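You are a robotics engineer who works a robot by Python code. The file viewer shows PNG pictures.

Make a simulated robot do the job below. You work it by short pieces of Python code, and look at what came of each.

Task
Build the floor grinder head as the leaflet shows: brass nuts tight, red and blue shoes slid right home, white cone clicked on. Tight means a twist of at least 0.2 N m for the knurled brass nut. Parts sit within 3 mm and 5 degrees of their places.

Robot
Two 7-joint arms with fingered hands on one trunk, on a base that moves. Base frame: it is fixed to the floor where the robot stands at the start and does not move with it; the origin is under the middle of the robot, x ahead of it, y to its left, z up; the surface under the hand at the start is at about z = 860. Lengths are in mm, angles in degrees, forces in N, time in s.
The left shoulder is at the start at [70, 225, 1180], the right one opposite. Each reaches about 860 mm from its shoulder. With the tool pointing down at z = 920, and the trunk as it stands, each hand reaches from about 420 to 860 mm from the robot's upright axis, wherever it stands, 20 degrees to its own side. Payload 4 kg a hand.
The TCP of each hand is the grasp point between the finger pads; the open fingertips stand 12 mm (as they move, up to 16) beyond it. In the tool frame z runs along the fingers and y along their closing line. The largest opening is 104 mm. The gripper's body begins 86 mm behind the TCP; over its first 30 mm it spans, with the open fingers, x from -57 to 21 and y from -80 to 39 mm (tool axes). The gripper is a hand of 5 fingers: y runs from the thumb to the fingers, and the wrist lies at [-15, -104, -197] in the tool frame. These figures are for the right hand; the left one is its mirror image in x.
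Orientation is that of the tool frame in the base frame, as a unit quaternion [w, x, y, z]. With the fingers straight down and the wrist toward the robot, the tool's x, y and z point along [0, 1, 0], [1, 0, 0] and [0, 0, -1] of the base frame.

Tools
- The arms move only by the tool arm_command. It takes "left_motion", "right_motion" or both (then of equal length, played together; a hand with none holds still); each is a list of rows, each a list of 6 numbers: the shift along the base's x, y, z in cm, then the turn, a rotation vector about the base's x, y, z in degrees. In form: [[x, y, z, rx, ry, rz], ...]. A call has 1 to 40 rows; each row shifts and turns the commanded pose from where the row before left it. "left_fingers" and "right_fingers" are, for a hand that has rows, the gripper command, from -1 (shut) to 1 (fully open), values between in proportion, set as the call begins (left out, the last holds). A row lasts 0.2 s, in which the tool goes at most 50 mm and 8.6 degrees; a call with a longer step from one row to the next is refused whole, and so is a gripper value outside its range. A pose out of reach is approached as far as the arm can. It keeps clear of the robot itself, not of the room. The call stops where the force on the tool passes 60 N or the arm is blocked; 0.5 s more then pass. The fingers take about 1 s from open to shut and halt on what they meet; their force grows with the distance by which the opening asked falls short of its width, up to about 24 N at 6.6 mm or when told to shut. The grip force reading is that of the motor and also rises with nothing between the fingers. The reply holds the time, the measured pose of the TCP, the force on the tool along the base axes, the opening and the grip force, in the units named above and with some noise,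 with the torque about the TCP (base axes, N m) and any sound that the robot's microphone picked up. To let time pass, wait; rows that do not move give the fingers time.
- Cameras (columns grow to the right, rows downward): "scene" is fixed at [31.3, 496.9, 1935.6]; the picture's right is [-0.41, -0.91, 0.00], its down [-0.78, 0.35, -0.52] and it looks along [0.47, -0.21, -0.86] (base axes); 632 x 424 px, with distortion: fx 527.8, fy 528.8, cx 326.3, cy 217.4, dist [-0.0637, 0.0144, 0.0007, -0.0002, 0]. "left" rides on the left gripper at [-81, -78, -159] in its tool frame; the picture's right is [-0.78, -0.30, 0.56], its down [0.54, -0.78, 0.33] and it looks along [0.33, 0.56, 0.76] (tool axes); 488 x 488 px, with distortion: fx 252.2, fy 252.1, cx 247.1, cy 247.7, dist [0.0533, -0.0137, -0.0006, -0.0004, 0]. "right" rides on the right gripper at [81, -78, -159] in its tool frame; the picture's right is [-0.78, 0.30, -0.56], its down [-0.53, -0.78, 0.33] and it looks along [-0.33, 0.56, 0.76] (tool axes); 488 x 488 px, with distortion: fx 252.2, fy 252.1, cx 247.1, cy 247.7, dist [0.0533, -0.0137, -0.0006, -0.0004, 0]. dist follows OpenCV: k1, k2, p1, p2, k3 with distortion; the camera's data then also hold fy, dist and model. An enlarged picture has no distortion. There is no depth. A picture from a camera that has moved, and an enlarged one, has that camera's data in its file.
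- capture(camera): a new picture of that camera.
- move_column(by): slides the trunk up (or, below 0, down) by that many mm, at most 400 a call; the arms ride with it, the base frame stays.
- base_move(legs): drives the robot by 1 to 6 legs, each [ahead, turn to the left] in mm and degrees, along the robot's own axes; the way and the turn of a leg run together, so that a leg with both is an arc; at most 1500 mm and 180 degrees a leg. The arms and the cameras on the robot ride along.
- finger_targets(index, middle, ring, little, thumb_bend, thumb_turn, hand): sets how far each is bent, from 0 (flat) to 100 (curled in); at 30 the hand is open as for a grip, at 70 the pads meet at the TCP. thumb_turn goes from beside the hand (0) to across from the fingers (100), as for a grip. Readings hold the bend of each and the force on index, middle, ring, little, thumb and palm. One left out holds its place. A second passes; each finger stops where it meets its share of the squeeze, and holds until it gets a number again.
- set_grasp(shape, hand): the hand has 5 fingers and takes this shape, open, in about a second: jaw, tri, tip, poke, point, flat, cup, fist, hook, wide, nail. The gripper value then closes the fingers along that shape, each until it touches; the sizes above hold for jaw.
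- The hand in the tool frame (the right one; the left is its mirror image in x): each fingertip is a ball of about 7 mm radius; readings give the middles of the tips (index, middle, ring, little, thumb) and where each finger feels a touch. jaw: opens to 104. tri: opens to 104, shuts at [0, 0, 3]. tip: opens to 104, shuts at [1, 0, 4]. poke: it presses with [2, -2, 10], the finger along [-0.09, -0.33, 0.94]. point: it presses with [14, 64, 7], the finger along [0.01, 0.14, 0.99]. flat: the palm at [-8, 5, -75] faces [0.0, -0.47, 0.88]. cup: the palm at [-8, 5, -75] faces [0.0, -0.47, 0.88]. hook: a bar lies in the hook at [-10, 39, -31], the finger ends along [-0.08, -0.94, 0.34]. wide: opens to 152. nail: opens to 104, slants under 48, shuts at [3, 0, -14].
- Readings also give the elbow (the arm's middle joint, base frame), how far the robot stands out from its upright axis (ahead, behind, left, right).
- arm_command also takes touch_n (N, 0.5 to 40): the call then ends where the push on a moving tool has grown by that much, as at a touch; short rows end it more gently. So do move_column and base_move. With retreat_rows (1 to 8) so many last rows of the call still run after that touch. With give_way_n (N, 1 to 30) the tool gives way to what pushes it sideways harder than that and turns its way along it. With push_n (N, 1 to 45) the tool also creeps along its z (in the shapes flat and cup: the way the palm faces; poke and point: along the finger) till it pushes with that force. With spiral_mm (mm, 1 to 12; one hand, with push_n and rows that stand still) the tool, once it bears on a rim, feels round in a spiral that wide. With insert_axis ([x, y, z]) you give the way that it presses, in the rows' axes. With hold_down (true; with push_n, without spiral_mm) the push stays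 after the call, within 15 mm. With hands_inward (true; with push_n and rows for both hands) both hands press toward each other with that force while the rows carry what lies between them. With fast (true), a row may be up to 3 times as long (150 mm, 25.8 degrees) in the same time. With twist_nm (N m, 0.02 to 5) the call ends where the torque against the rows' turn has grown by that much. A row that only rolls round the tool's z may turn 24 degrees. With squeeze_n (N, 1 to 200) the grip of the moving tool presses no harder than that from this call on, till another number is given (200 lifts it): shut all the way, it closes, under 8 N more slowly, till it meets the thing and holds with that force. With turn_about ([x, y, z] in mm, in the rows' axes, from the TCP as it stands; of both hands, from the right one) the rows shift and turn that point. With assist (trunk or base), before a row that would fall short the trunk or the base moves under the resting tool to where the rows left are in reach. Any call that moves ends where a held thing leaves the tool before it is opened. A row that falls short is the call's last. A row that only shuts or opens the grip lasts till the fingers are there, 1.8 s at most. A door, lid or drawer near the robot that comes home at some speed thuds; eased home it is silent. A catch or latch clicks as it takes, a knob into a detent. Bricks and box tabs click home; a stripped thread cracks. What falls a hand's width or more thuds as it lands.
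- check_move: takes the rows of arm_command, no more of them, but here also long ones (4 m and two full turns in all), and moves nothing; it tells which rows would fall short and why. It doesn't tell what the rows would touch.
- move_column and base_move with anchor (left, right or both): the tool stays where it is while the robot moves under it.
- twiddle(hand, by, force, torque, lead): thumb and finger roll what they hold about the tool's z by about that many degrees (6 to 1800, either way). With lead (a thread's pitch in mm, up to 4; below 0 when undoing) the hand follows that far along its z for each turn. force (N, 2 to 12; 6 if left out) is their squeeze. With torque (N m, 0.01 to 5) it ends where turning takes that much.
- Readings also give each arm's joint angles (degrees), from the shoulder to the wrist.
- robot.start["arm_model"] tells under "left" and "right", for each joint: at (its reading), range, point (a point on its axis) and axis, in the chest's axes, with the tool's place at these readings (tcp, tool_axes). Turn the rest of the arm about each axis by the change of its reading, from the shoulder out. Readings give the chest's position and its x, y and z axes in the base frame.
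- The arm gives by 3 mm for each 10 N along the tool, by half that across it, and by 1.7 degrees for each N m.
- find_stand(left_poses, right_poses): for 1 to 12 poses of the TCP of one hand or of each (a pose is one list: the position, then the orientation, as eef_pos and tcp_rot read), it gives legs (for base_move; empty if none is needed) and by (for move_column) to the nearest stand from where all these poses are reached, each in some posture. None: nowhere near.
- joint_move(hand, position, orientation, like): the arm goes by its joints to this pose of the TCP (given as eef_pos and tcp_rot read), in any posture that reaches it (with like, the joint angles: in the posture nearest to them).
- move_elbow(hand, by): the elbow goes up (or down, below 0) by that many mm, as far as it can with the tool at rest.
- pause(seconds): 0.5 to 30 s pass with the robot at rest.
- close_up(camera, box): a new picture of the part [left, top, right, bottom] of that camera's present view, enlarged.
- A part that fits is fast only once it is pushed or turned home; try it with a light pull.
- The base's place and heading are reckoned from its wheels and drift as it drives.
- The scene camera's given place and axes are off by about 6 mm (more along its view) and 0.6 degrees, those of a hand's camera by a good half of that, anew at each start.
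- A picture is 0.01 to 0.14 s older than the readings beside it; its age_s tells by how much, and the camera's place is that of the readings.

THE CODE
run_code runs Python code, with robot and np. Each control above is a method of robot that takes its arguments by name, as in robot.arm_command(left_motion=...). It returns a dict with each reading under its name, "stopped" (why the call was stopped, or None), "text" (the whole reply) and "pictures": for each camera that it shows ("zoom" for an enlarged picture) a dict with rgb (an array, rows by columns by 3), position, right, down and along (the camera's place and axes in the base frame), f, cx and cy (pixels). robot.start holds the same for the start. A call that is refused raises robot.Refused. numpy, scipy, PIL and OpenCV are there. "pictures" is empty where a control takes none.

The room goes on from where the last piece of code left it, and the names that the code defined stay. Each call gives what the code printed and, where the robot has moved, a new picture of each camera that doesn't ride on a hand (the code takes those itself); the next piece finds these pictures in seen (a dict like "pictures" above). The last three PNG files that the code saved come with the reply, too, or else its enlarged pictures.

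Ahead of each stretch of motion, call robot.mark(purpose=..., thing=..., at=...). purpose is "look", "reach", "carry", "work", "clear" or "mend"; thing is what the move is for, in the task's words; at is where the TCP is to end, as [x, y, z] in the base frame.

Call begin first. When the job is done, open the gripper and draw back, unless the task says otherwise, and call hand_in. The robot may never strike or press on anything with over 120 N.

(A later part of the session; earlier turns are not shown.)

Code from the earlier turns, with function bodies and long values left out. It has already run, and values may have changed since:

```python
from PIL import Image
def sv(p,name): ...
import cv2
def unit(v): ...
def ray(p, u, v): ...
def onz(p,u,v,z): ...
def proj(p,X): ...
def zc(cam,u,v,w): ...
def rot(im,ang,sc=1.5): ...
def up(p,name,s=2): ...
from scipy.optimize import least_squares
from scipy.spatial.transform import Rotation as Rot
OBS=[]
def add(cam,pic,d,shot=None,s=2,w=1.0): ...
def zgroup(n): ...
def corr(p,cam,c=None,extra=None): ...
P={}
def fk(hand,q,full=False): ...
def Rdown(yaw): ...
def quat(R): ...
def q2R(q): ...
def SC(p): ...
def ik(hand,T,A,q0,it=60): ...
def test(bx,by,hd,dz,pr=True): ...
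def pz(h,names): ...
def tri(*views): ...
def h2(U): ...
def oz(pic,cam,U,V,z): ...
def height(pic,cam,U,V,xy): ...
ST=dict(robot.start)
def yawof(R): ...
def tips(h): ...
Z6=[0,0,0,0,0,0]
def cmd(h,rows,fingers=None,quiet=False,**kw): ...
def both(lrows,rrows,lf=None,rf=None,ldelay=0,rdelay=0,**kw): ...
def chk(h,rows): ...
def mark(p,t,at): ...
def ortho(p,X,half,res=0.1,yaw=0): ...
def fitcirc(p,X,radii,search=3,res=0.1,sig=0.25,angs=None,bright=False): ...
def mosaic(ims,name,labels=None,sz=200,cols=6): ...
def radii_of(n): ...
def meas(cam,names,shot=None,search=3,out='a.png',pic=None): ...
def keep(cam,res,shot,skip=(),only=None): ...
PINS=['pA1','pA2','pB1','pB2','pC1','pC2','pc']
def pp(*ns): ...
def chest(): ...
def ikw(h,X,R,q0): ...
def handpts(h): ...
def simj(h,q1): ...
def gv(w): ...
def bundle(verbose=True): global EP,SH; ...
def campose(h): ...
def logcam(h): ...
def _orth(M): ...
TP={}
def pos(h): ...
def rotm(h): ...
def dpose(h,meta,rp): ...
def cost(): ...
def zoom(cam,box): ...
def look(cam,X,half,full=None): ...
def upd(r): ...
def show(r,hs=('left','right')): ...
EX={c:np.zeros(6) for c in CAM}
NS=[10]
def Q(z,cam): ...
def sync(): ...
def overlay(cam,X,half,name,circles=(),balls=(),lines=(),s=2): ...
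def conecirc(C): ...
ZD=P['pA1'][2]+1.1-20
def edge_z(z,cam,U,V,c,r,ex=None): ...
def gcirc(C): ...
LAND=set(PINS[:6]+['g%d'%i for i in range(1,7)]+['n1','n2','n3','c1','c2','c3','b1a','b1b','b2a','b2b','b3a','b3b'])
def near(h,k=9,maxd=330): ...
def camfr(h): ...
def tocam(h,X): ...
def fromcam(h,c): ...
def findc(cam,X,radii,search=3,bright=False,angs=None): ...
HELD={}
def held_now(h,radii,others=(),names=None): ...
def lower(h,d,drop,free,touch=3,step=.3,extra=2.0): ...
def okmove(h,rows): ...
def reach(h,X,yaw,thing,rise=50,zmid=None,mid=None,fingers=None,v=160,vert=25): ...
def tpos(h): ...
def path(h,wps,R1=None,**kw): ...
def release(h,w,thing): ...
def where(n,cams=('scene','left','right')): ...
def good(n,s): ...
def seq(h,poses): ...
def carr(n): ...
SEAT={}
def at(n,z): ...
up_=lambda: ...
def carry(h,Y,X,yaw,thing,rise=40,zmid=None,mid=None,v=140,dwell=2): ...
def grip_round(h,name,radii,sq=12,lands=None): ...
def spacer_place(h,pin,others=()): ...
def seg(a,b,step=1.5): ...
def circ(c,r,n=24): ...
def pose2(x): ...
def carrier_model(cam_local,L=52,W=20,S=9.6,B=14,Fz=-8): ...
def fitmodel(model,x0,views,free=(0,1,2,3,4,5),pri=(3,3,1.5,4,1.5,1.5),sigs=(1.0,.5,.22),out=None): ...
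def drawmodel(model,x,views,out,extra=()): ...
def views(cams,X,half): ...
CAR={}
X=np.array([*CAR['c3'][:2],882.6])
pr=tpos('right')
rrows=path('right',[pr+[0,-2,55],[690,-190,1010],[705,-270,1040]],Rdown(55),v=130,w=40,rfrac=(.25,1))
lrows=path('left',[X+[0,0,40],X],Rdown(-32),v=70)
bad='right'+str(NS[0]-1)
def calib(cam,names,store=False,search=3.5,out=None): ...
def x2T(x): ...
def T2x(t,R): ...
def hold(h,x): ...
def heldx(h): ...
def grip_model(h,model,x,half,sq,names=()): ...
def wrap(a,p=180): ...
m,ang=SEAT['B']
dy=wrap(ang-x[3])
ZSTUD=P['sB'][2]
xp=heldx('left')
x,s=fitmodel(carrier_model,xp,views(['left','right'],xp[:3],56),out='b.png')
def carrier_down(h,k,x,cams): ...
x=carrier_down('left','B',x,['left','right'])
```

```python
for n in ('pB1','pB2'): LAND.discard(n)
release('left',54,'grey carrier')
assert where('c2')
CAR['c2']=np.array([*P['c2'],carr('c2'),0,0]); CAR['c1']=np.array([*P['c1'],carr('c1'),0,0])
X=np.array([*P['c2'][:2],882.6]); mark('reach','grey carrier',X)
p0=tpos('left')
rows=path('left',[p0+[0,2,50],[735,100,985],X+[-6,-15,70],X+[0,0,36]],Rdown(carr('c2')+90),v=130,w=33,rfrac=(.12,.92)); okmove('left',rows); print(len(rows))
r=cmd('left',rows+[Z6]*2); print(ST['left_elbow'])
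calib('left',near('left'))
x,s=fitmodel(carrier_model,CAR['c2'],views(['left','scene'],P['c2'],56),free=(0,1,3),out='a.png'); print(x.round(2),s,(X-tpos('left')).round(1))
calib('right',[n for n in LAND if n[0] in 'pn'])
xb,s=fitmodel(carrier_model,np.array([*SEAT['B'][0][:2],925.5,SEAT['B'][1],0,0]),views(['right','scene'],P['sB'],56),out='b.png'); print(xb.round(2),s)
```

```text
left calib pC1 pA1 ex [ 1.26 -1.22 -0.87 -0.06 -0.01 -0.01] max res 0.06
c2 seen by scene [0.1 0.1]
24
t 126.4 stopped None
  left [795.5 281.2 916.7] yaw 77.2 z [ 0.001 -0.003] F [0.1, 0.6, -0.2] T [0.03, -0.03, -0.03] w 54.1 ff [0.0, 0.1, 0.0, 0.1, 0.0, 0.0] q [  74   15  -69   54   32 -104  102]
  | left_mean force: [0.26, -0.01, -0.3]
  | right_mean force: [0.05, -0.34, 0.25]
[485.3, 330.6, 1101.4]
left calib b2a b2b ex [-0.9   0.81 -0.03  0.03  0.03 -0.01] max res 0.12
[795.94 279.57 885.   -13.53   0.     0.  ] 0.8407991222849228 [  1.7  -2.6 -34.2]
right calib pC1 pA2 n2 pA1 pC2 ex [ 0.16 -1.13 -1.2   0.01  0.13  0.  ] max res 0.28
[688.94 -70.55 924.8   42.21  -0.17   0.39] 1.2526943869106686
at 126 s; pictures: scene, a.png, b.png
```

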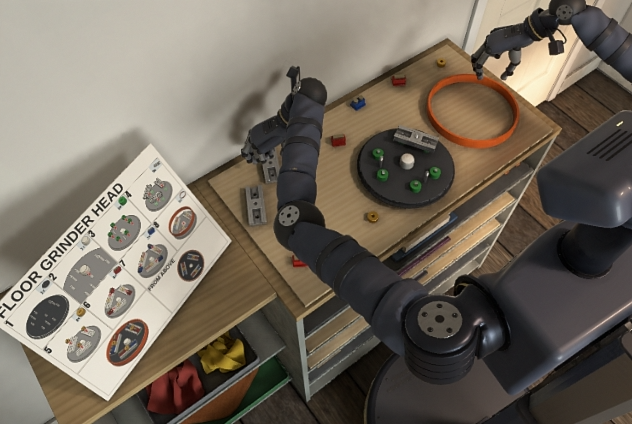

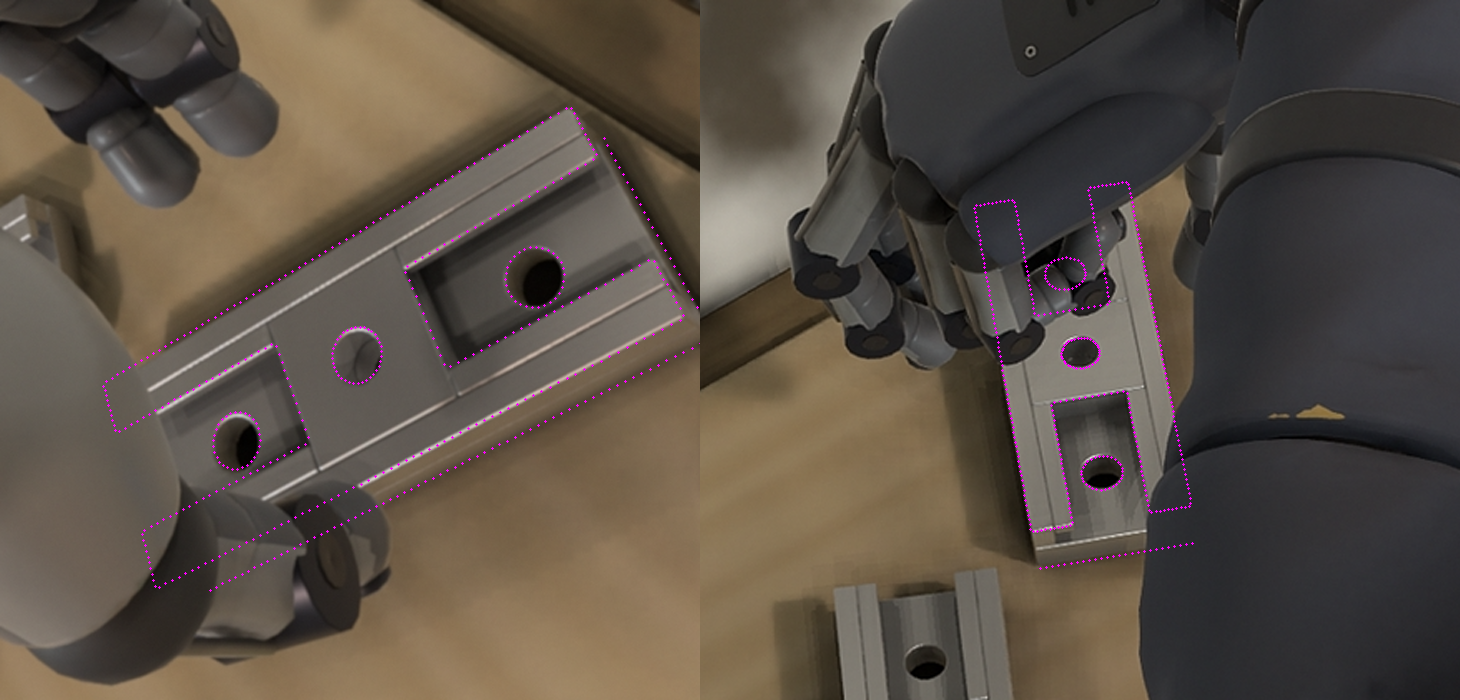

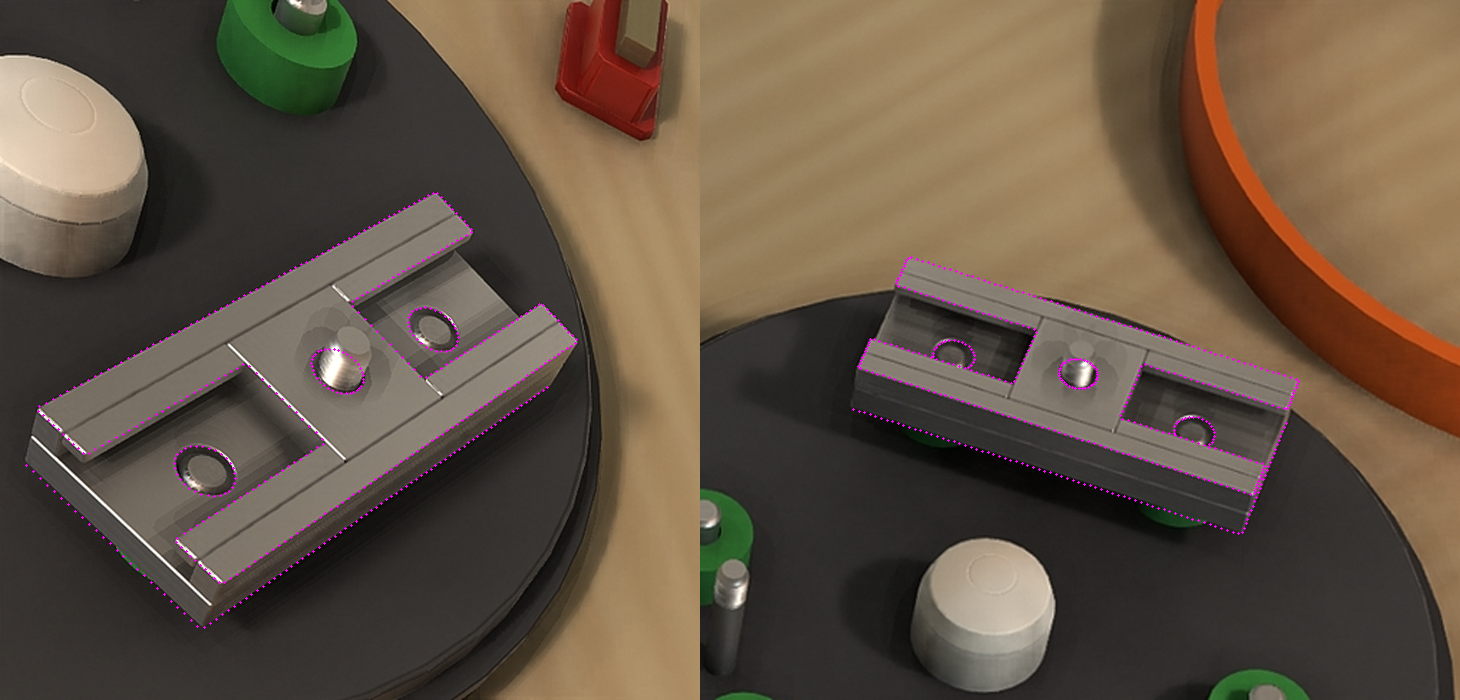

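```python
def carrier_model(cam_local,L=52,W=20,S=9.6,B=14,Fz=-7.8,Hh=15.2):
    E=[circ([0,0,0],4.8,36)]
    for s in(1,-1):
        E+=[seg([-L,s*W,0],[L,s*W,0]),seg([s*B,-S,0],[s*B,S,0])]
        for t in(1,-1): E+=[seg([t*B,s*S,0],[t*L,s*S,0]),seg([t*L,s*S,0],[t*L,s*W,0],1)]
        c,tg=circ([s*32,0,Fz],5.15,30); d=cam_local-c; k=np.abs(c[:,1]+d[:,1]/d[:,2]*-Fz)<S; k&=s*(c[:,0]+d[:,0]/d[:,2]*-Fz)>B; E.append((c[k],tg[k]))
        if s*cam_local[1]>W+15: E.append(seg([-L,s*W,-Hh],[L,s*W,-Hh]))
        if s*cam_local[0]>L+15: E.append(seg([s*L,-W,-Hh],[s*L,W,-Hh]))
    return np.vstack([e[0] for e in E]),np.vstack([e[1] for e in E])
CAR['c2']=x; CAR['c2'][2]=884.7
X=np.array([*x[:2],882.4])
rows=path('left',[X+[0,0,14],X],Rdown(x[3]+90),v=45); r=cmd('left',rows+[Z6])
calib('left',near('left'))
x,s=fitmodel(carrier_model,CAR['c2'],views(['left'],P['c2'],56),free=(0,1,3),out='a.png'); print(x.round(2),s,(x[:3]-tpos('left')).round(1))
assert s>.45 and np.hypot(*(x[:2]-tpos('left')[:2]))<4
x=grip_model('left',carrier_model,x,56,16,['c2'])
m,ang=SEAT['A']; dy=wrap(ang-x[3]); print('turn',dy)
r=carry('left',x[:3],np.array([m[0],m[1],ZSTUD+15.2+7]),yawof(rotm('left'))+dy,'grey carrier',rise=55,zmid=972,v=115)
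calib('left',near('left')); calib('right',[n for n in LAND if n[0] in 'pn'])
xp=heldx('left'); x,s=fitmodel(carrier_model,xp,views(['left','right','scene'],xp[:3],56),out='b.png'); print('pred',xp.round(2),'fit',x.round(2),s,'seat',m.round(2),ang)
```

```text
t 127.6 stopped None
  left [796.7 277.7 883.7] yaw 76.2 z [0.002 0.003] F [0.5, -0.1, 0.4] T [-0.02, 0.0, -0.01] w 54.1 ff [0.0, 0.0, 0.1, 0.0, 0.0, 0.0] q [  71   14  -69   53   30 -101  103]
left calib b2a b2b ex [-0.35  1.33 -0.13  0.03  0.01 -0.  ] max res 0.10
[796.14 279.34 884.7  -13.14   0.     0.  ] 0.7526733957661436 [-0.2  0.2  1.1]
t 129.1 stopped None
  left [796.8 277.7 883.6] yaw 76.2 z [0.002 0.003] F [-0.3, -0.2, -0.1] T [-0.03, 0.01, 0.0] w 35.2 ff [7.4, 7.2, 0.1, 0.0, 14.6, 0.0] q [  71   14  -69   53   30 -101  103]
  | left_mean force: [-0.03, 0.1, 0.1]
  | left_touch: [[-8.6, 19.6, 4.4], [9.6, 19.2, 3.9], -, -, [-0.6, -20.1, 2.9]]
  | right_mean force: [0.02, -0.05, 0.02]
left calib b2a b2b ex [-0.32  0.97 -0.24  0.02  0.01 -0.  ] max res 0.14
gripped [795.68 277.9  884.7  -13.41   0.     0.  ] moved [-0.47 -1.43  0.   -0.27  0.    0.  ] score 0.66 rel [-0.8 -0.8  1.3]
turn -4.264088372999183
t 132.6 stopped None
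  left [665.5  42.5 955.9] yaw 71.8 z [ 0.    -0.003] F [0.2, 1.0, -0.5] T [-0.01, 0.0, -0.03] w 34.3 ff [7.3, 7.3, 0.0, 0.1, 14.6, 0.0] q [  93   -2  -99   76   73 -112  141]
  | left_mean force: [-0.14, -0.57, -1.58]
  | left_touch: [[-9.1, 19.6, 3.9], [8.0, 19.2, 3.7], -, -, [-0.6, -20.9, 2.9]]
  | right_mean force: [0.1, -0.18, -0.15]
left calib pC2 ex [-0.06 -0.81 -0.14 -0.04 -0.    0.02] max res 0.03
right calib pC1 pA2 n2 pA1 pC2 ex [ 0.6  -1.15 -1.32  0.03  0.14 -0.  ] max res 0.38
pred [664.56  40.8  956.99 -17.76  -0.02  -0.4 ] fit [664.98  40.12 957.69 -18.32  -0.25  -0.37] 0.7228880278769267 seat [665.13  42.01 915.21] -17.67573215451016
at 133 s; pictures: scene, a.png
```

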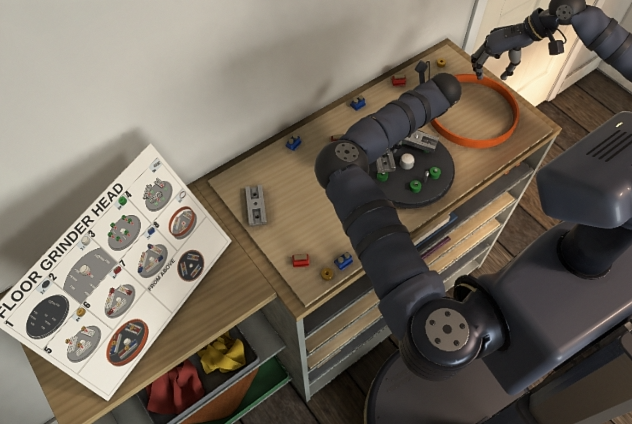

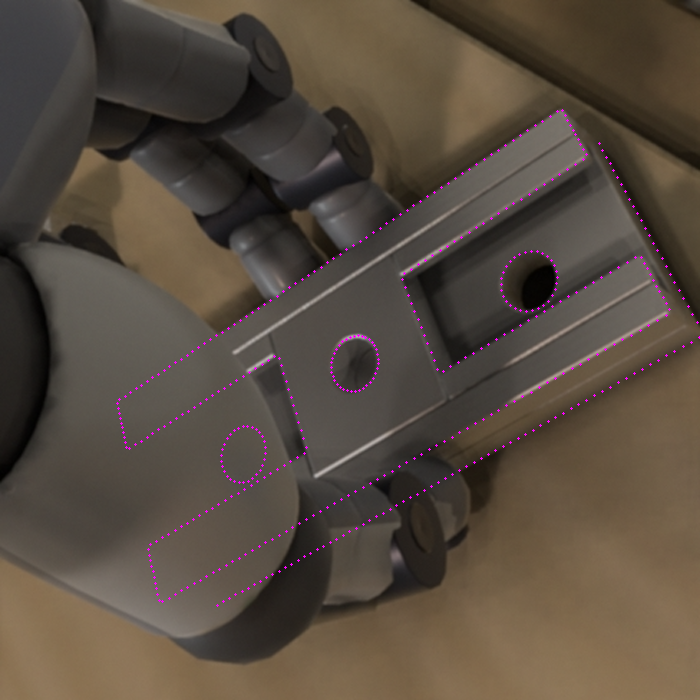

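```python
PLACED={'B':np.array([689.0,-70.4,925.0,42.2,0,0])}
def drawmodel(model,x,views,out,extra=()):
    ims=[]; S=700 if len(views)<3 else 500
    for q in views:
        M,T=model(pose2(x).T@(q['position']-x[:3])); s=S/q['rgb'].shape[0]; im=cv2.resize(q['rgb'],None,fx=s,fy=s,interpolation=cv2.INTER_CUBIC)
        for u,v in proj(q,M@pose2(x).T+x[:3]): cv2.circle(im,(int(round((u+.5)*s-.5)),int(round((v+.5)*s-.5))),1,(255,0,255),-1)
        for W in extra:
            for u,v in proj(q,W): cv2.circle(im,(int(round((u+.5)*s-.5)),int(round((v+.5)*s-.5))),1,(0,255,255),-1)
        ims.append(im[:S,max(0,(im.shape[1]-S)//2):][:,:S])
    Image.fromarray(np.hstack(ims)).save(out)
def calib(cam,names,store=False,search=3.5,out=None,cars=None,verbose=True):
    import io,contextlib
    with contextlib.redirect_stdout(io.StringIO()): m=meas(cam,names,search=search,out=out)
    m={n:v for n,v in m.items() if good(n,v[3])}
    L=[(v[0],v[1],P[n],.2) for n,v in m.items()]; used=list(m)
    def solve():
        def res(x): return np.concatenate([(onz(corr(z,cam,extra=x),*uv,X[2])-X)[:2]/sg for z,uv,X,sg in L]+[x/np.array([1,1,1,.12,.12,.12])])
        s=least_squares(res,np.zeros(6),loss='soft_l1'); EX[cam]=s.x; return np.abs(res(s.x)[:-6]).max()*.2 if L else 0
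    e=solve()
    for k in (PLACED if cars is None else cars):
        x0=PLACED[k]; z=look(cam,x0[:3],56)
        if z is None: continue
        q=Q(z,cam); x,s=fitmodel(carrier_model,x0,[q],free=(0,1,3),sigs=(1.2,.5,.22),pri=(3,3,1,.5,1,1))
        if s>.5 and np.hypot(*(x-x0)[:2])<4 and abs(x[3]-x0[3])<1:
            for u in(-25,25): L.append((z,proj(q,x[:3]+pose2(x)@[u,0,0])[0],x0[:3]+pose2(x0)@[u,0,0],.25))
            used.append('%s(%.2f)'%(k,s))
    e=solve()
    if verbose: print(cam,'calib',' '.join(used),'ex',EX[cam].round(2),'max res %.2f'%e)
    return used
calib('left',near('left',12)); calib('right',[n for n in LAND if n[0] in 'pn'])
xp=heldx('left')
for c in ('left','right','scene'):
    x,s=fitmodel(carrier_model,xp,views([c],xp[:3],56),free=(0,1,3)); print(c,x.round(2),round(s,2))
x,s=fitmodel(carrier_model,xp,views(['left','right','scene'],xp[:3],56),out='b.png'); print('pred',xp.round(2),'fit',x.round(2),s,'seat',m.round(2),ang)
```

```text
left calib pC2 B(1.07) ex [ 0.35 -0.68  0.15 -0.02  0.01  0.11] max res 0.08
right calib pC1 pA2 n2 pA1 pC2 B(1.38) ex [ 0.62 -0.82 -1.02 -0.03  0.1   0.04] max res 0.62
left [665.15  40.51 957.31 -18.08  -0.01  -0.39] 0.65
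right [665.21  40.75 957.31 -17.9   -0.01  -0.39] 0.99
scene [664.7   40.25 957.31 -18.05  -0.01  -0.39] 0.63
pred [664.79  40.89 957.31 -17.67  -0.01  -0.39] fit [665.1   40.24 957.71 -17.9    0.04  -0.19] 0.7450172391039582 seat [665.13  42.01 915.21] -17.67573215451016
at 133 s; pictures: b.png
```

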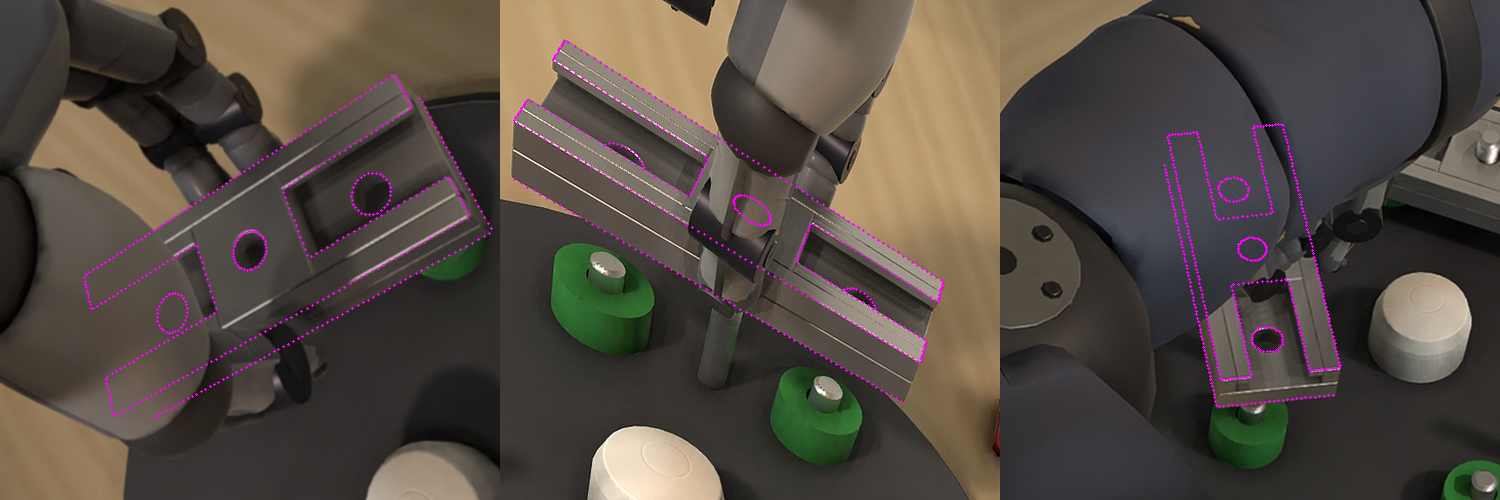

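```python
x[3]=-18.0; x[1]=40.35
x=carrier_down('left','A',x,['left','right'])
```

```text
t 135.6 stopped None
  left [667.1  42.6 922.8] yaw 72.4 z [-0.    -0.002] F [-1.4, 0.0, 1.7] T [-0.01, 0.02, -0.03] w 34.1 ff [7.7, 7.4, 0.1, 0.1, 14.9, 0.0] q [  90   -2 -100   75   71 -110  142]
  | left_touch: [[-8.8, 19.0, 4.1], [8.4, 18.5, 4.0], -, -, [-1.2, -20.5, 2.8]]
left calib pC2 B(0.89) ex [-0.88  0.6   0.18  0.01  0.02 -0.02] max res 0.05
right calib pC1 n2 pC2 B(1.30) ex [-0.1  -1.49 -0.92  0.02 -0.01  0.05] max res 0.28
sank 33.0 of 31.8 fit [665.63  41.33 925.69 -16.74  -0.09  -0.13] seat [665.13  42.01 915.21] -17.68
at 136 s; pictures: scene, b.png
```

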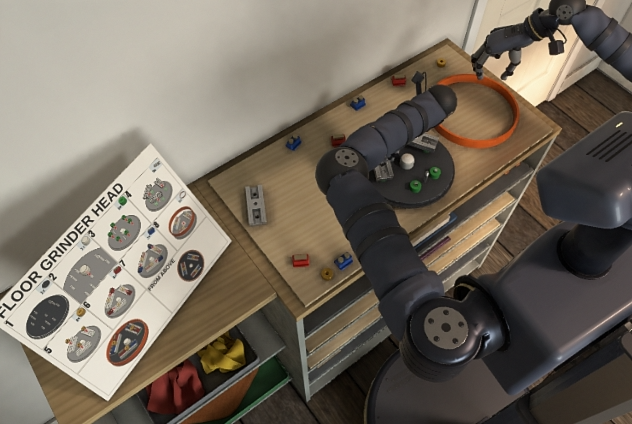

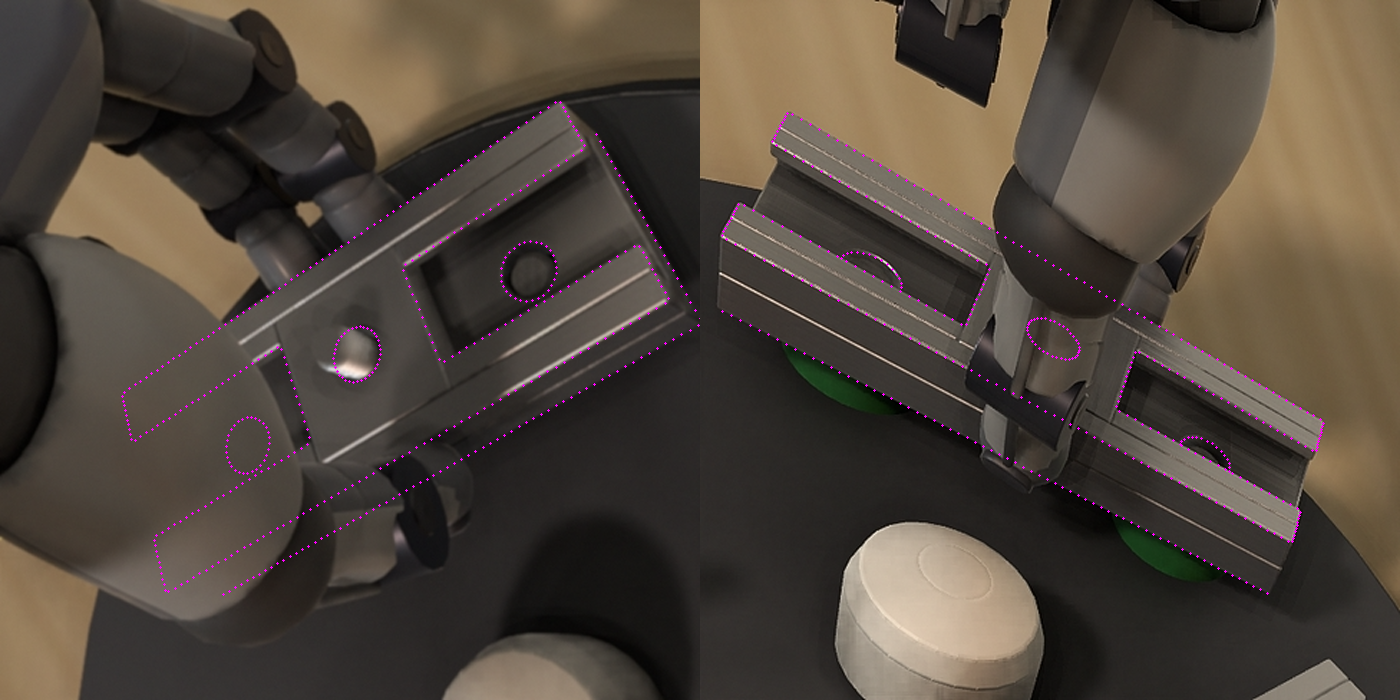

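```python
for n in ('pA1','pA2'): LAND.discard(n)
release('left',54,'grey carrier')
assert where('c1')
CAR['c1'][2]=884.7
X=np.array([*P['c1'][:2],882.6])
reach('left',X,CAR['c1'][3]+90,'grey carrier',rise=50,v=130,zmid=980)
calib('left',near('left'))
x,s=fitmodel(carrier_model,CAR['c1'],views(['left'],P['c1'],56),free=(0,1,3),out='a.png'); print(x.round(2),s,(x[:3]-tpos('left')).round(1))
calib('right',[n for n in LAND if n[0] in 'pn'])
for k in 'AB':
    xb,s=fitmodel(carrier_model,np.array([*SEAT[k][0][:2],925.2,SEAT[k][1],0,0]),views(['right','scene'],P['s'+k],56),out='b.png' if k=='A' else None); print(k,xb.round(2),s); xb[4:]=0; PLACED[k]=xb
```

```text
left calib pC2 B(0.89) ex [-0.34 -0.36 -0.22 -0.02 -0.01 -0.  ] max res 0.04
c1 seen by scene [-0.1  0.1]
t 140.9 stopped None
  left [698.3 357.1 882.5] yaw 74.1 z [-0.002  0.005] F [-0.4, 0.1, 0.6] T [0.01, -0.03, -0.02] w 53.3 ff [0.0, 0.1, 0.1, 0.0, 0.0, 0.1] q [  96   37 -118   88   64  -86  125]
left calib  ex [0. 0. 0. 0. 0. 0.] max res 0.00
[699.91 354.75 884.7  -15.76   0.     0.  ] 0.7470656479430684 [ 1.6 -2.4  2.2]
right calib pC1 n2 pC2 B(1.31) ex [-0.21 -1.45 -0.9   0.02 -0.01  0.04] max res 0.29
A [665.47  41.91 925.14 -16.83  -0.12   0.16] 1.316396922112794
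B [689.05 -70.38 924.87  42.27  -0.24   0.09] 1.2820460301093997
at 141 s; pictures: scene, a.png, b.png
```

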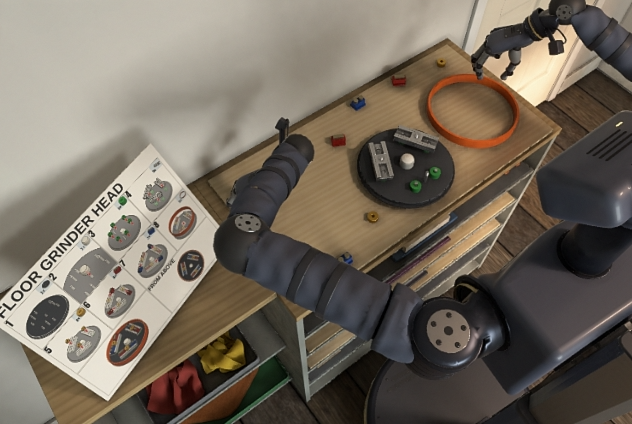

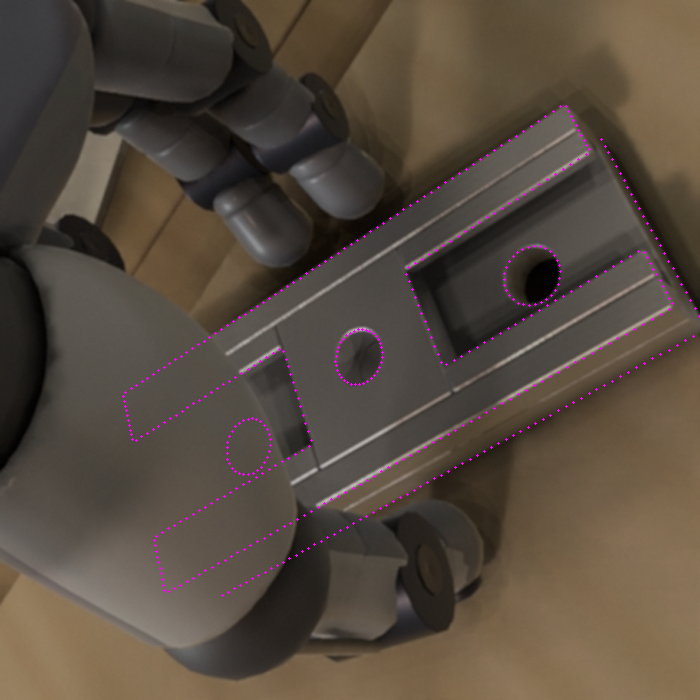

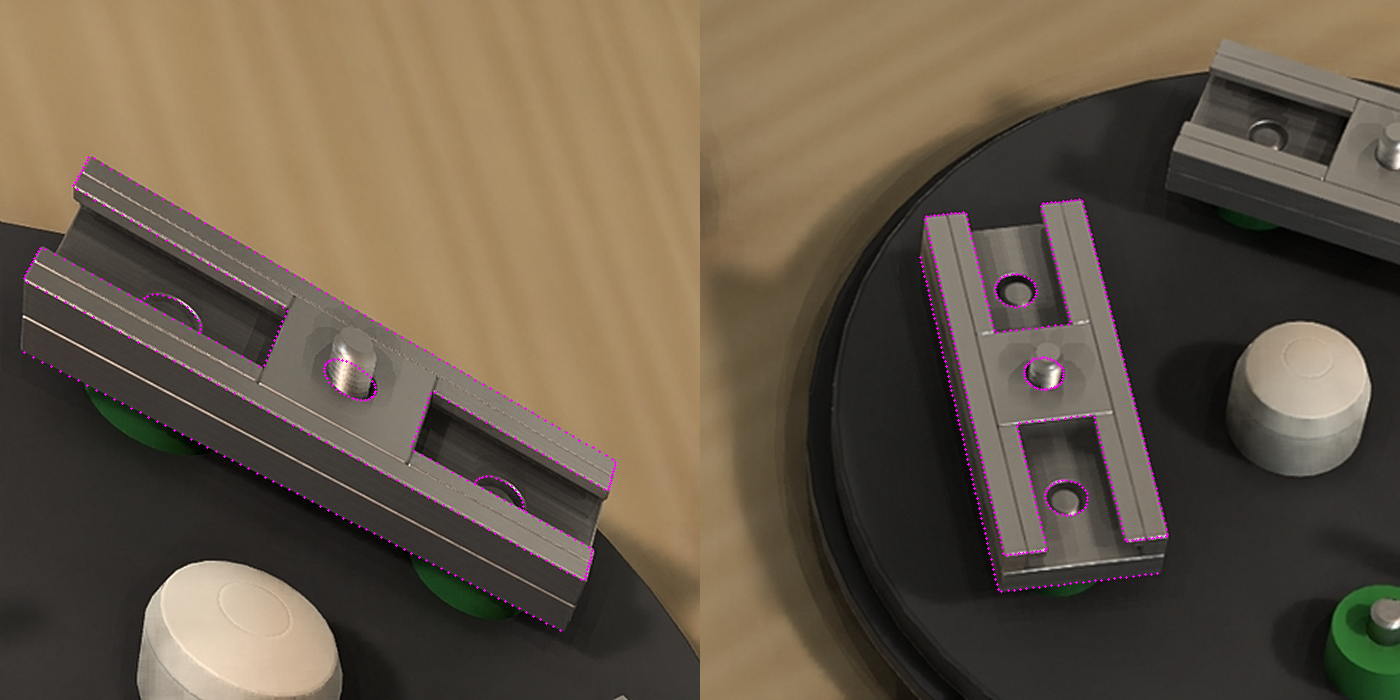

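```python
x=grip_model('left',carrier_model,x,56,16,['c1'])
m,ang=SEAT['C']; dy=wrap(ang-x[3]); print('turn',dy)
r=carry('left',x[:3],np.array([m[0],m[1],ZSTUD+15.2+7]),yawof(rotm('left'))+dy,'grey carrier',rise=55,zmid=980,v=135)
calib('left',near('left')); calib('right',[n for n in LAND if n[0] in 'pn'])
xp=heldx('left'); x,s=fitmodel(carrier_model,xp,views(['left','right'],xp[:3],56),out='b.png',pri=(3,3,2.5,4,1.5,1.5)); print('pred',xp.round(2),'fit',x.round(2),s,'seat',m.round(2),ang)
```

```text
t 142.6 stopped None
  left [698.3 357.  882.4] yaw 74.1 z [-0.001  0.006] F [-1.2, -0.1, 0.1] T [0.01, -0.03, 0.02] w 33.9 ff [7.5, 7.3, 0.0, 0.1, 14.7, 0.0] q [  96   37 -118   88   64  -86  125]
  | left_mean force: [-0.16, 0.06, 0.15]
  | left_touch: [[-9.4, 18.5, 5.0], [8.1, 19.3, 3.5], -, -, [0.6, -20.6, 3.1]]
  | right_mean force: [0.07, -0.06, -0.04]
left calib  ex [0. 0. 0. 0. 0. 0.] max res 0.00
gripped [699.9  354.95 884.7  -15.66   0.     0.  ] moved [-0.01  0.2   0.    0.09  0.    0.  ] score 0.66 rel [ 1.6 -2.1  2.3]
turn -62.06329686081841
t 146.8 stopped None
  left [581.6 -34.7 954.8] yaw 11.8 z [-0.004 -0.001] F [0.1, -0.3, -1.9] T [0.04, 0.04, 0.0] w 33.8 ff [7.3, 7.5, 0.0, 0.1, 14.7, 0.1] q [ 103    2 -106  108   64  -86  117]
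  | left_mean force: [0.03, 0.34, -0.8]
  | left_touch: [[-9.1, 18.9, 3.8], [9.5, 18.8, 4.1], -, -, [0.8, -21.1, 3.6]]
  | right_mean force: [0.01, -0.43, 0.29]
left calib n2 B(1.13) A(0.55) ex [ 0.07  0.18  0.58 -0.   -0.01  0.05] max res 0.14
right calib B(1.26) A(1.02) ex [-0.18 -1.3  -0.1  -0.08  0.03  0.07] max res 0.14
pred [580.55 -36.83 957.71 -77.91  -0.13  -0.54] fit [580.48 -37.3  957.53 -77.88   2.27  -0.79] 0.9019108631976696 seat [580.25 -35.06 915.21] -77.72745287325701
at 147 s; pictures: scene, a.png, b.png
```

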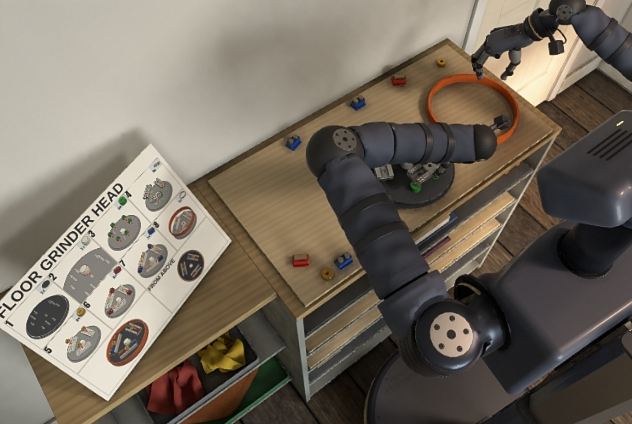

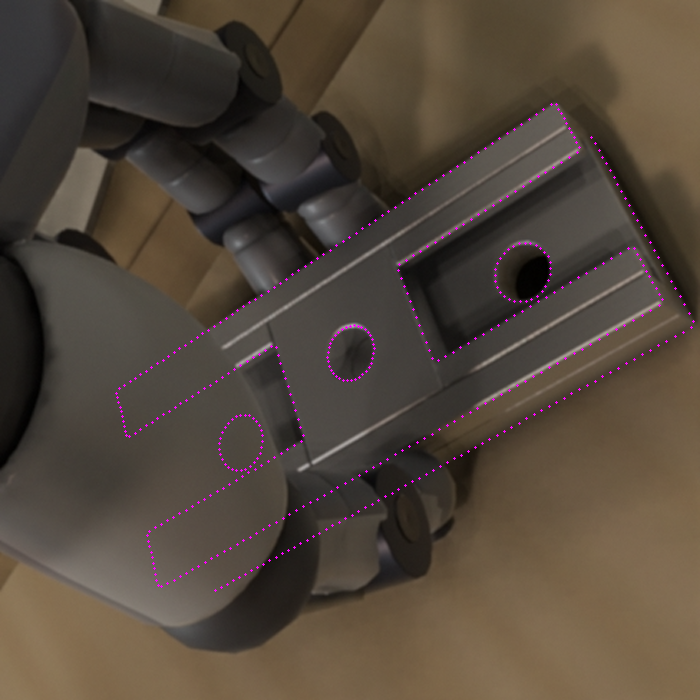

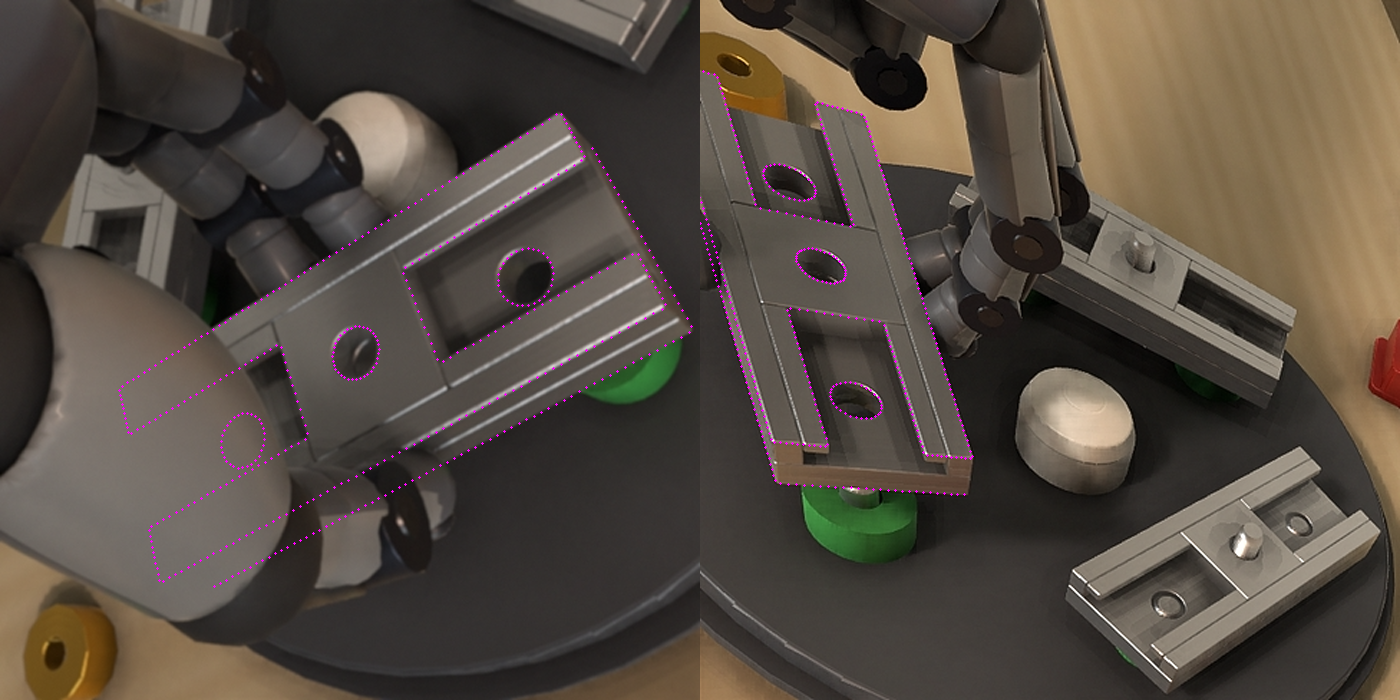

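```python
def align(h,x,xt):
    """TCP shift (mm) and turn (deg) that bring the held part from x to xt"""
    Rd=pose2(xt)@pose2(x).T; p=tpos(h); pn=xt[:3]+Rd@(p-x[:3]); return pn-p,Rot.from_matrix(Rd).as_rotvec(degrees=True)
m,ang=SEAT['C']; xt=np.array([m[0],m[1],x[2]-3,ang,0,0]); d,rv=align('left',x,xt); print(d,rv)
d[:2]*=.9
drop=x[2]-925.0; z0=tpos('left')[2]; mark('carry','grey carrier',pos('left')+[d[0],d[1],-drop])
rows=[[*(d/10*f),*(rv*f)] for f in (.4,.35,.25)]; rest=drop-3+1.5; n=int(np.ceil(rest/2.8)); rows+=[[0,0,-rest/10/n,0,0,0]]*n
hold('left',x)
r=cmd('left',[[float(v) for v in r_] for r_ in rows],touch_n=6)
calib('left',near('left')); calib('right',[n for n in LAND if n[0] in 'pn'])
xp=heldx('left'); x,s=fitmodel(carrier_model,xp,views(['left','right'],xp[:3],56),out='b.png'); print('sank %.1f of %.1f'%(z0-tpos('left')[2],drop),'fit',x.round(2),'seat',m.round(2),round(ang,2))
```

```text
[-0.19018377  2.16644666 -3.07466305] [-2.04644255 -1.25333857  0.13671244]
t 150.1 stopped None
  left [582.  -32.2 921.3] yaw 12.2 z [ 0.022 -0.036] F [-1.8, -0.1, 3.5] T [0.02, -0.01, -0.05] w 32.8 ff [7.0, 7.3, 0.0, 0.0, 16.6, 0.0] q [ 100    2 -110  109   58  -84  122]
  | left_touch: [[-8.6, 17.8, 3.5], [9.8, 18.0, 4.2], -, -, [-0.1, -22.2, 2.7]]
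left calib B(1.11) ex [ 0.71 -0.18  0.28 -0.01 -0.03 -0.01] max res 0.06
right calib B(1.38) A(1.06) ex [ 0.19 -0.68  0.3   0.02  0.   -0.01] max res 0.11
sank 33.8 of 32.5 fit [580.6  -35.47 925.44 -77.67  -0.01  -0.2 ] seat [580.25 -35.06 915.21] -77.73
at 150 s; pictures: scene, b.png
```

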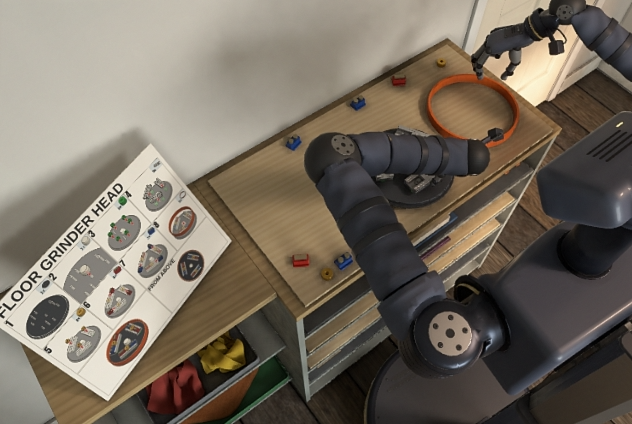

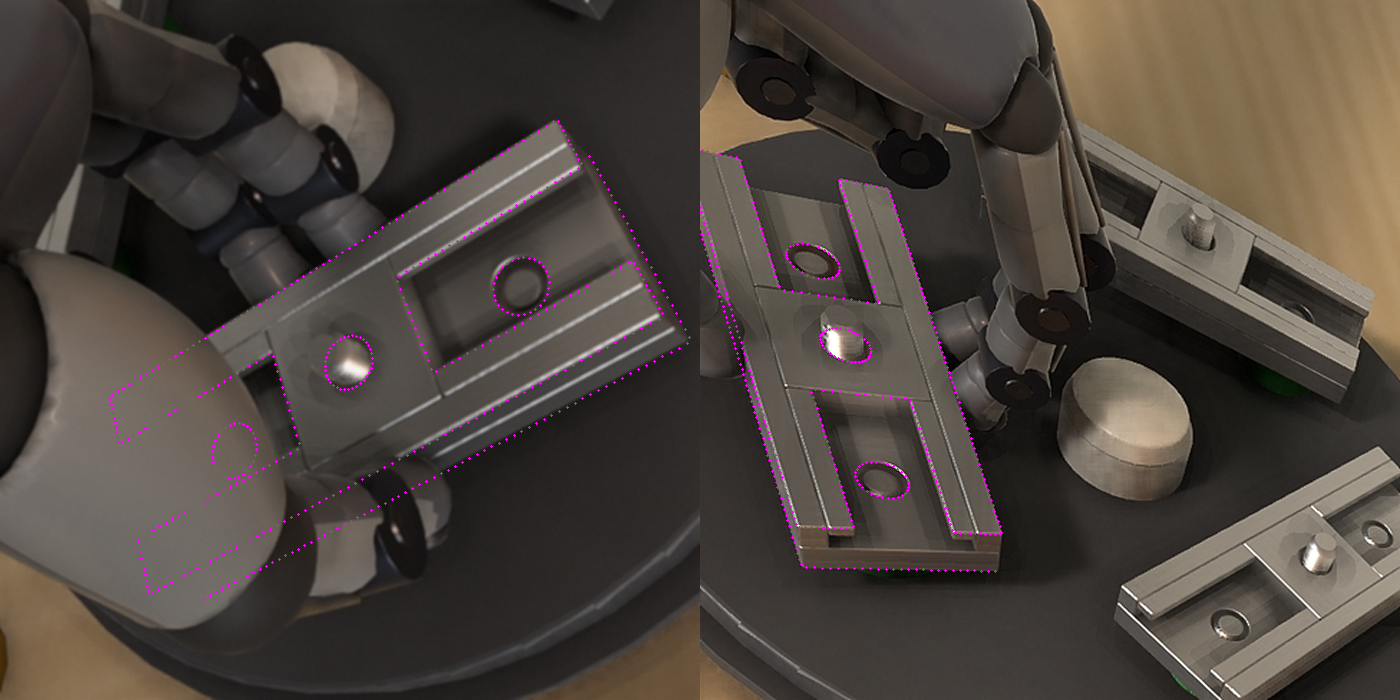

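```python
for n in ('pC1','pC2'): LAND.discard(n)
release('left',54,'grey carrier')
assert where('n2')
X=np.array([*P['n2'][:2],882.3]); mark('reach','brass nut',X)
p0=tpos('left')
rows=path('left',[p0+[0,1,42],[566,45,978],X+[0,-2,78]],Rdown(-5),v=120,rfrac=(.15,.95)); okmove('left',rows)
r=cmd('left',rows)
r=upd(robot.set_grasp(shape='tip',hand='left')); print(ST['left_fingertips'],ST['left_bend'])
calib('right',[n for n in LAND if n[0] in 'pn'])
k='C'; xb,s=fitmodel(carrier_model,np.array([*SEAT[k][0][:2],925.2,SEAT[k][1],0,0]),views(['right','scene'],P['s'+k],56),out='b.png'); print(k,xb.round(2),s); xb[4:]=0; xb[2]=925.1; PLACED[k]=xb
calib('left',near('left')); up(TP['left'][2],'a.png')
up(look('right',P['sB']-[0,0,4],10),'c.png')
```

```text
left calib B(1.10) ex [ 0.74 -0.1   0.3  -0.01 -0.03 -0.01] max res 0.07
n2 NOT confirmed
Traceback (most recent call last):
  File "code72", line 3, in <module>
    assert where('n2')
           ~~~~~^^^^^^
AssertionError
at 153 s; pictures: scene, 1192_zoom.png, 1193_zoom.png, 1194_zoom.png
```

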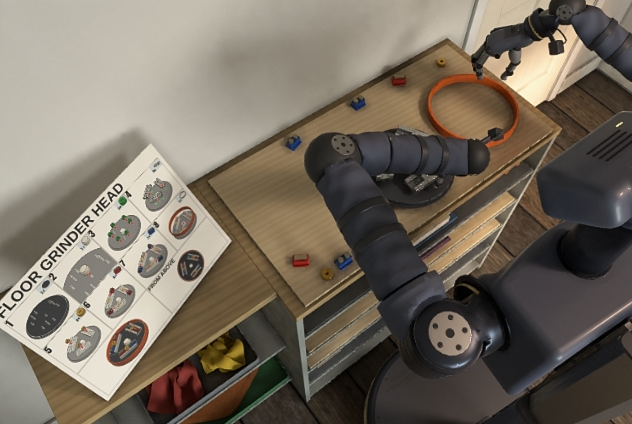

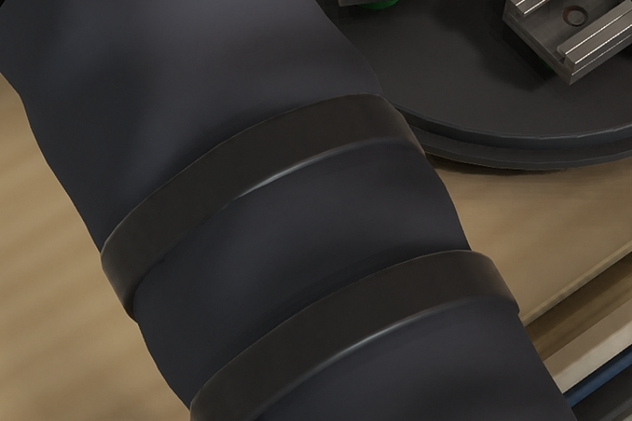

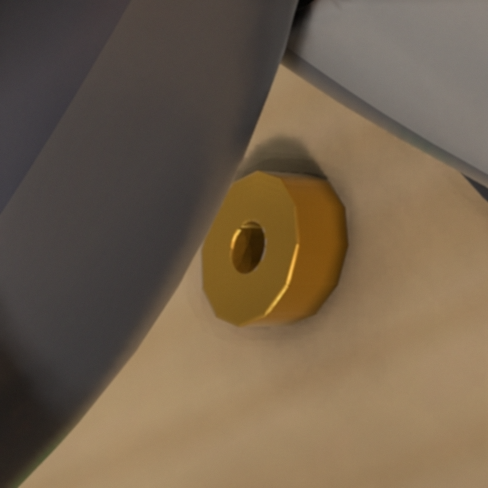

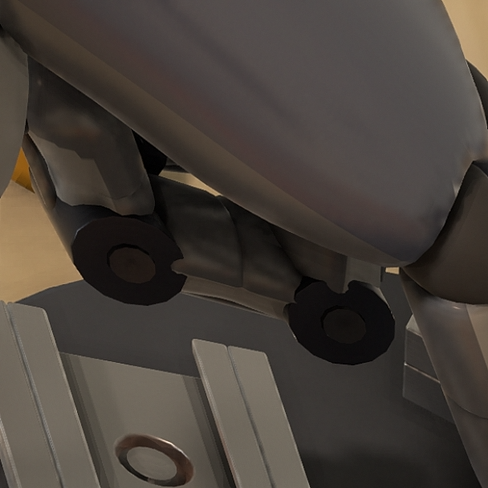

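```python
X=np.array([*P['n2'][:2],882.3]); mark('reach','brass nut',X)
p0=tpos('left')
rows=path('left',[p0+[0,1,42],[566,45,978],X+[0,-2,78]],Rdown(-5),v=120,rfrac=(.15,.95)); okmove('left',rows)
r=cmd('left',rows)
r=upd(robot.set_grasp(shape='tip',hand='left')); print(ST['left_fingertips'],ST['left_bend'])
calib('right',[n for n in LAND if n[0] in 'pn'])
k='C'; xb,s=fitmodel(carrier_model,np.array([*SEAT[k][0][:2],925.2,SEAT[k][1],0,0]),views(['right','scene'],P['s'+k],56),out='b.png'); print(k,xb.round(2),s); xb[4:]=0; xb[2]=925.1; PLACED[k]=xb
calib('left',near('left')); up(TP['left'][2],'a.png')
up(look('right',P['sB']-[0,0,4],10),'c.png')
```

```text
t 155.1 stopped None
  left [552.8 116.8 957.7] yaw -5.1 z [-0.002 -0.005] F [-0.3, -0.2, -1.1] T [0.0, -0.03, 0.01] w 53.5 ff [0.1, 0.1, 0.1, 0.0, 0.0, 0.0] q [ 108   36 -114  133   53  -71   98]
[[0.4, 57.5, 3.3], [8.8, -4.2, -46.3], [24.9, -7.2, -54.8], [36.4, -8.2, -61.8], [-0.8, -59.3, 2.4]] [31.0, 92.0, 95.0, 96.0, 33.0, 98.0]
right calib n2 B(1.39) A(1.27) ex [-0.07 -1.15  0.39  0.06  0.05  0.02] max res 0.12
C [580.45 -34.86 924.82 -77.7    0.17   0.31] 1.0094898284226013
left calib n2 b1b b1a B(1.01) A(1.16) C(1.17) ex [-0.97  0.55 -0.22  0.02 -0.06  0.1 ] max res 0.19
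at 162 s; pictures: scene, b.png, a.png, c.png
```

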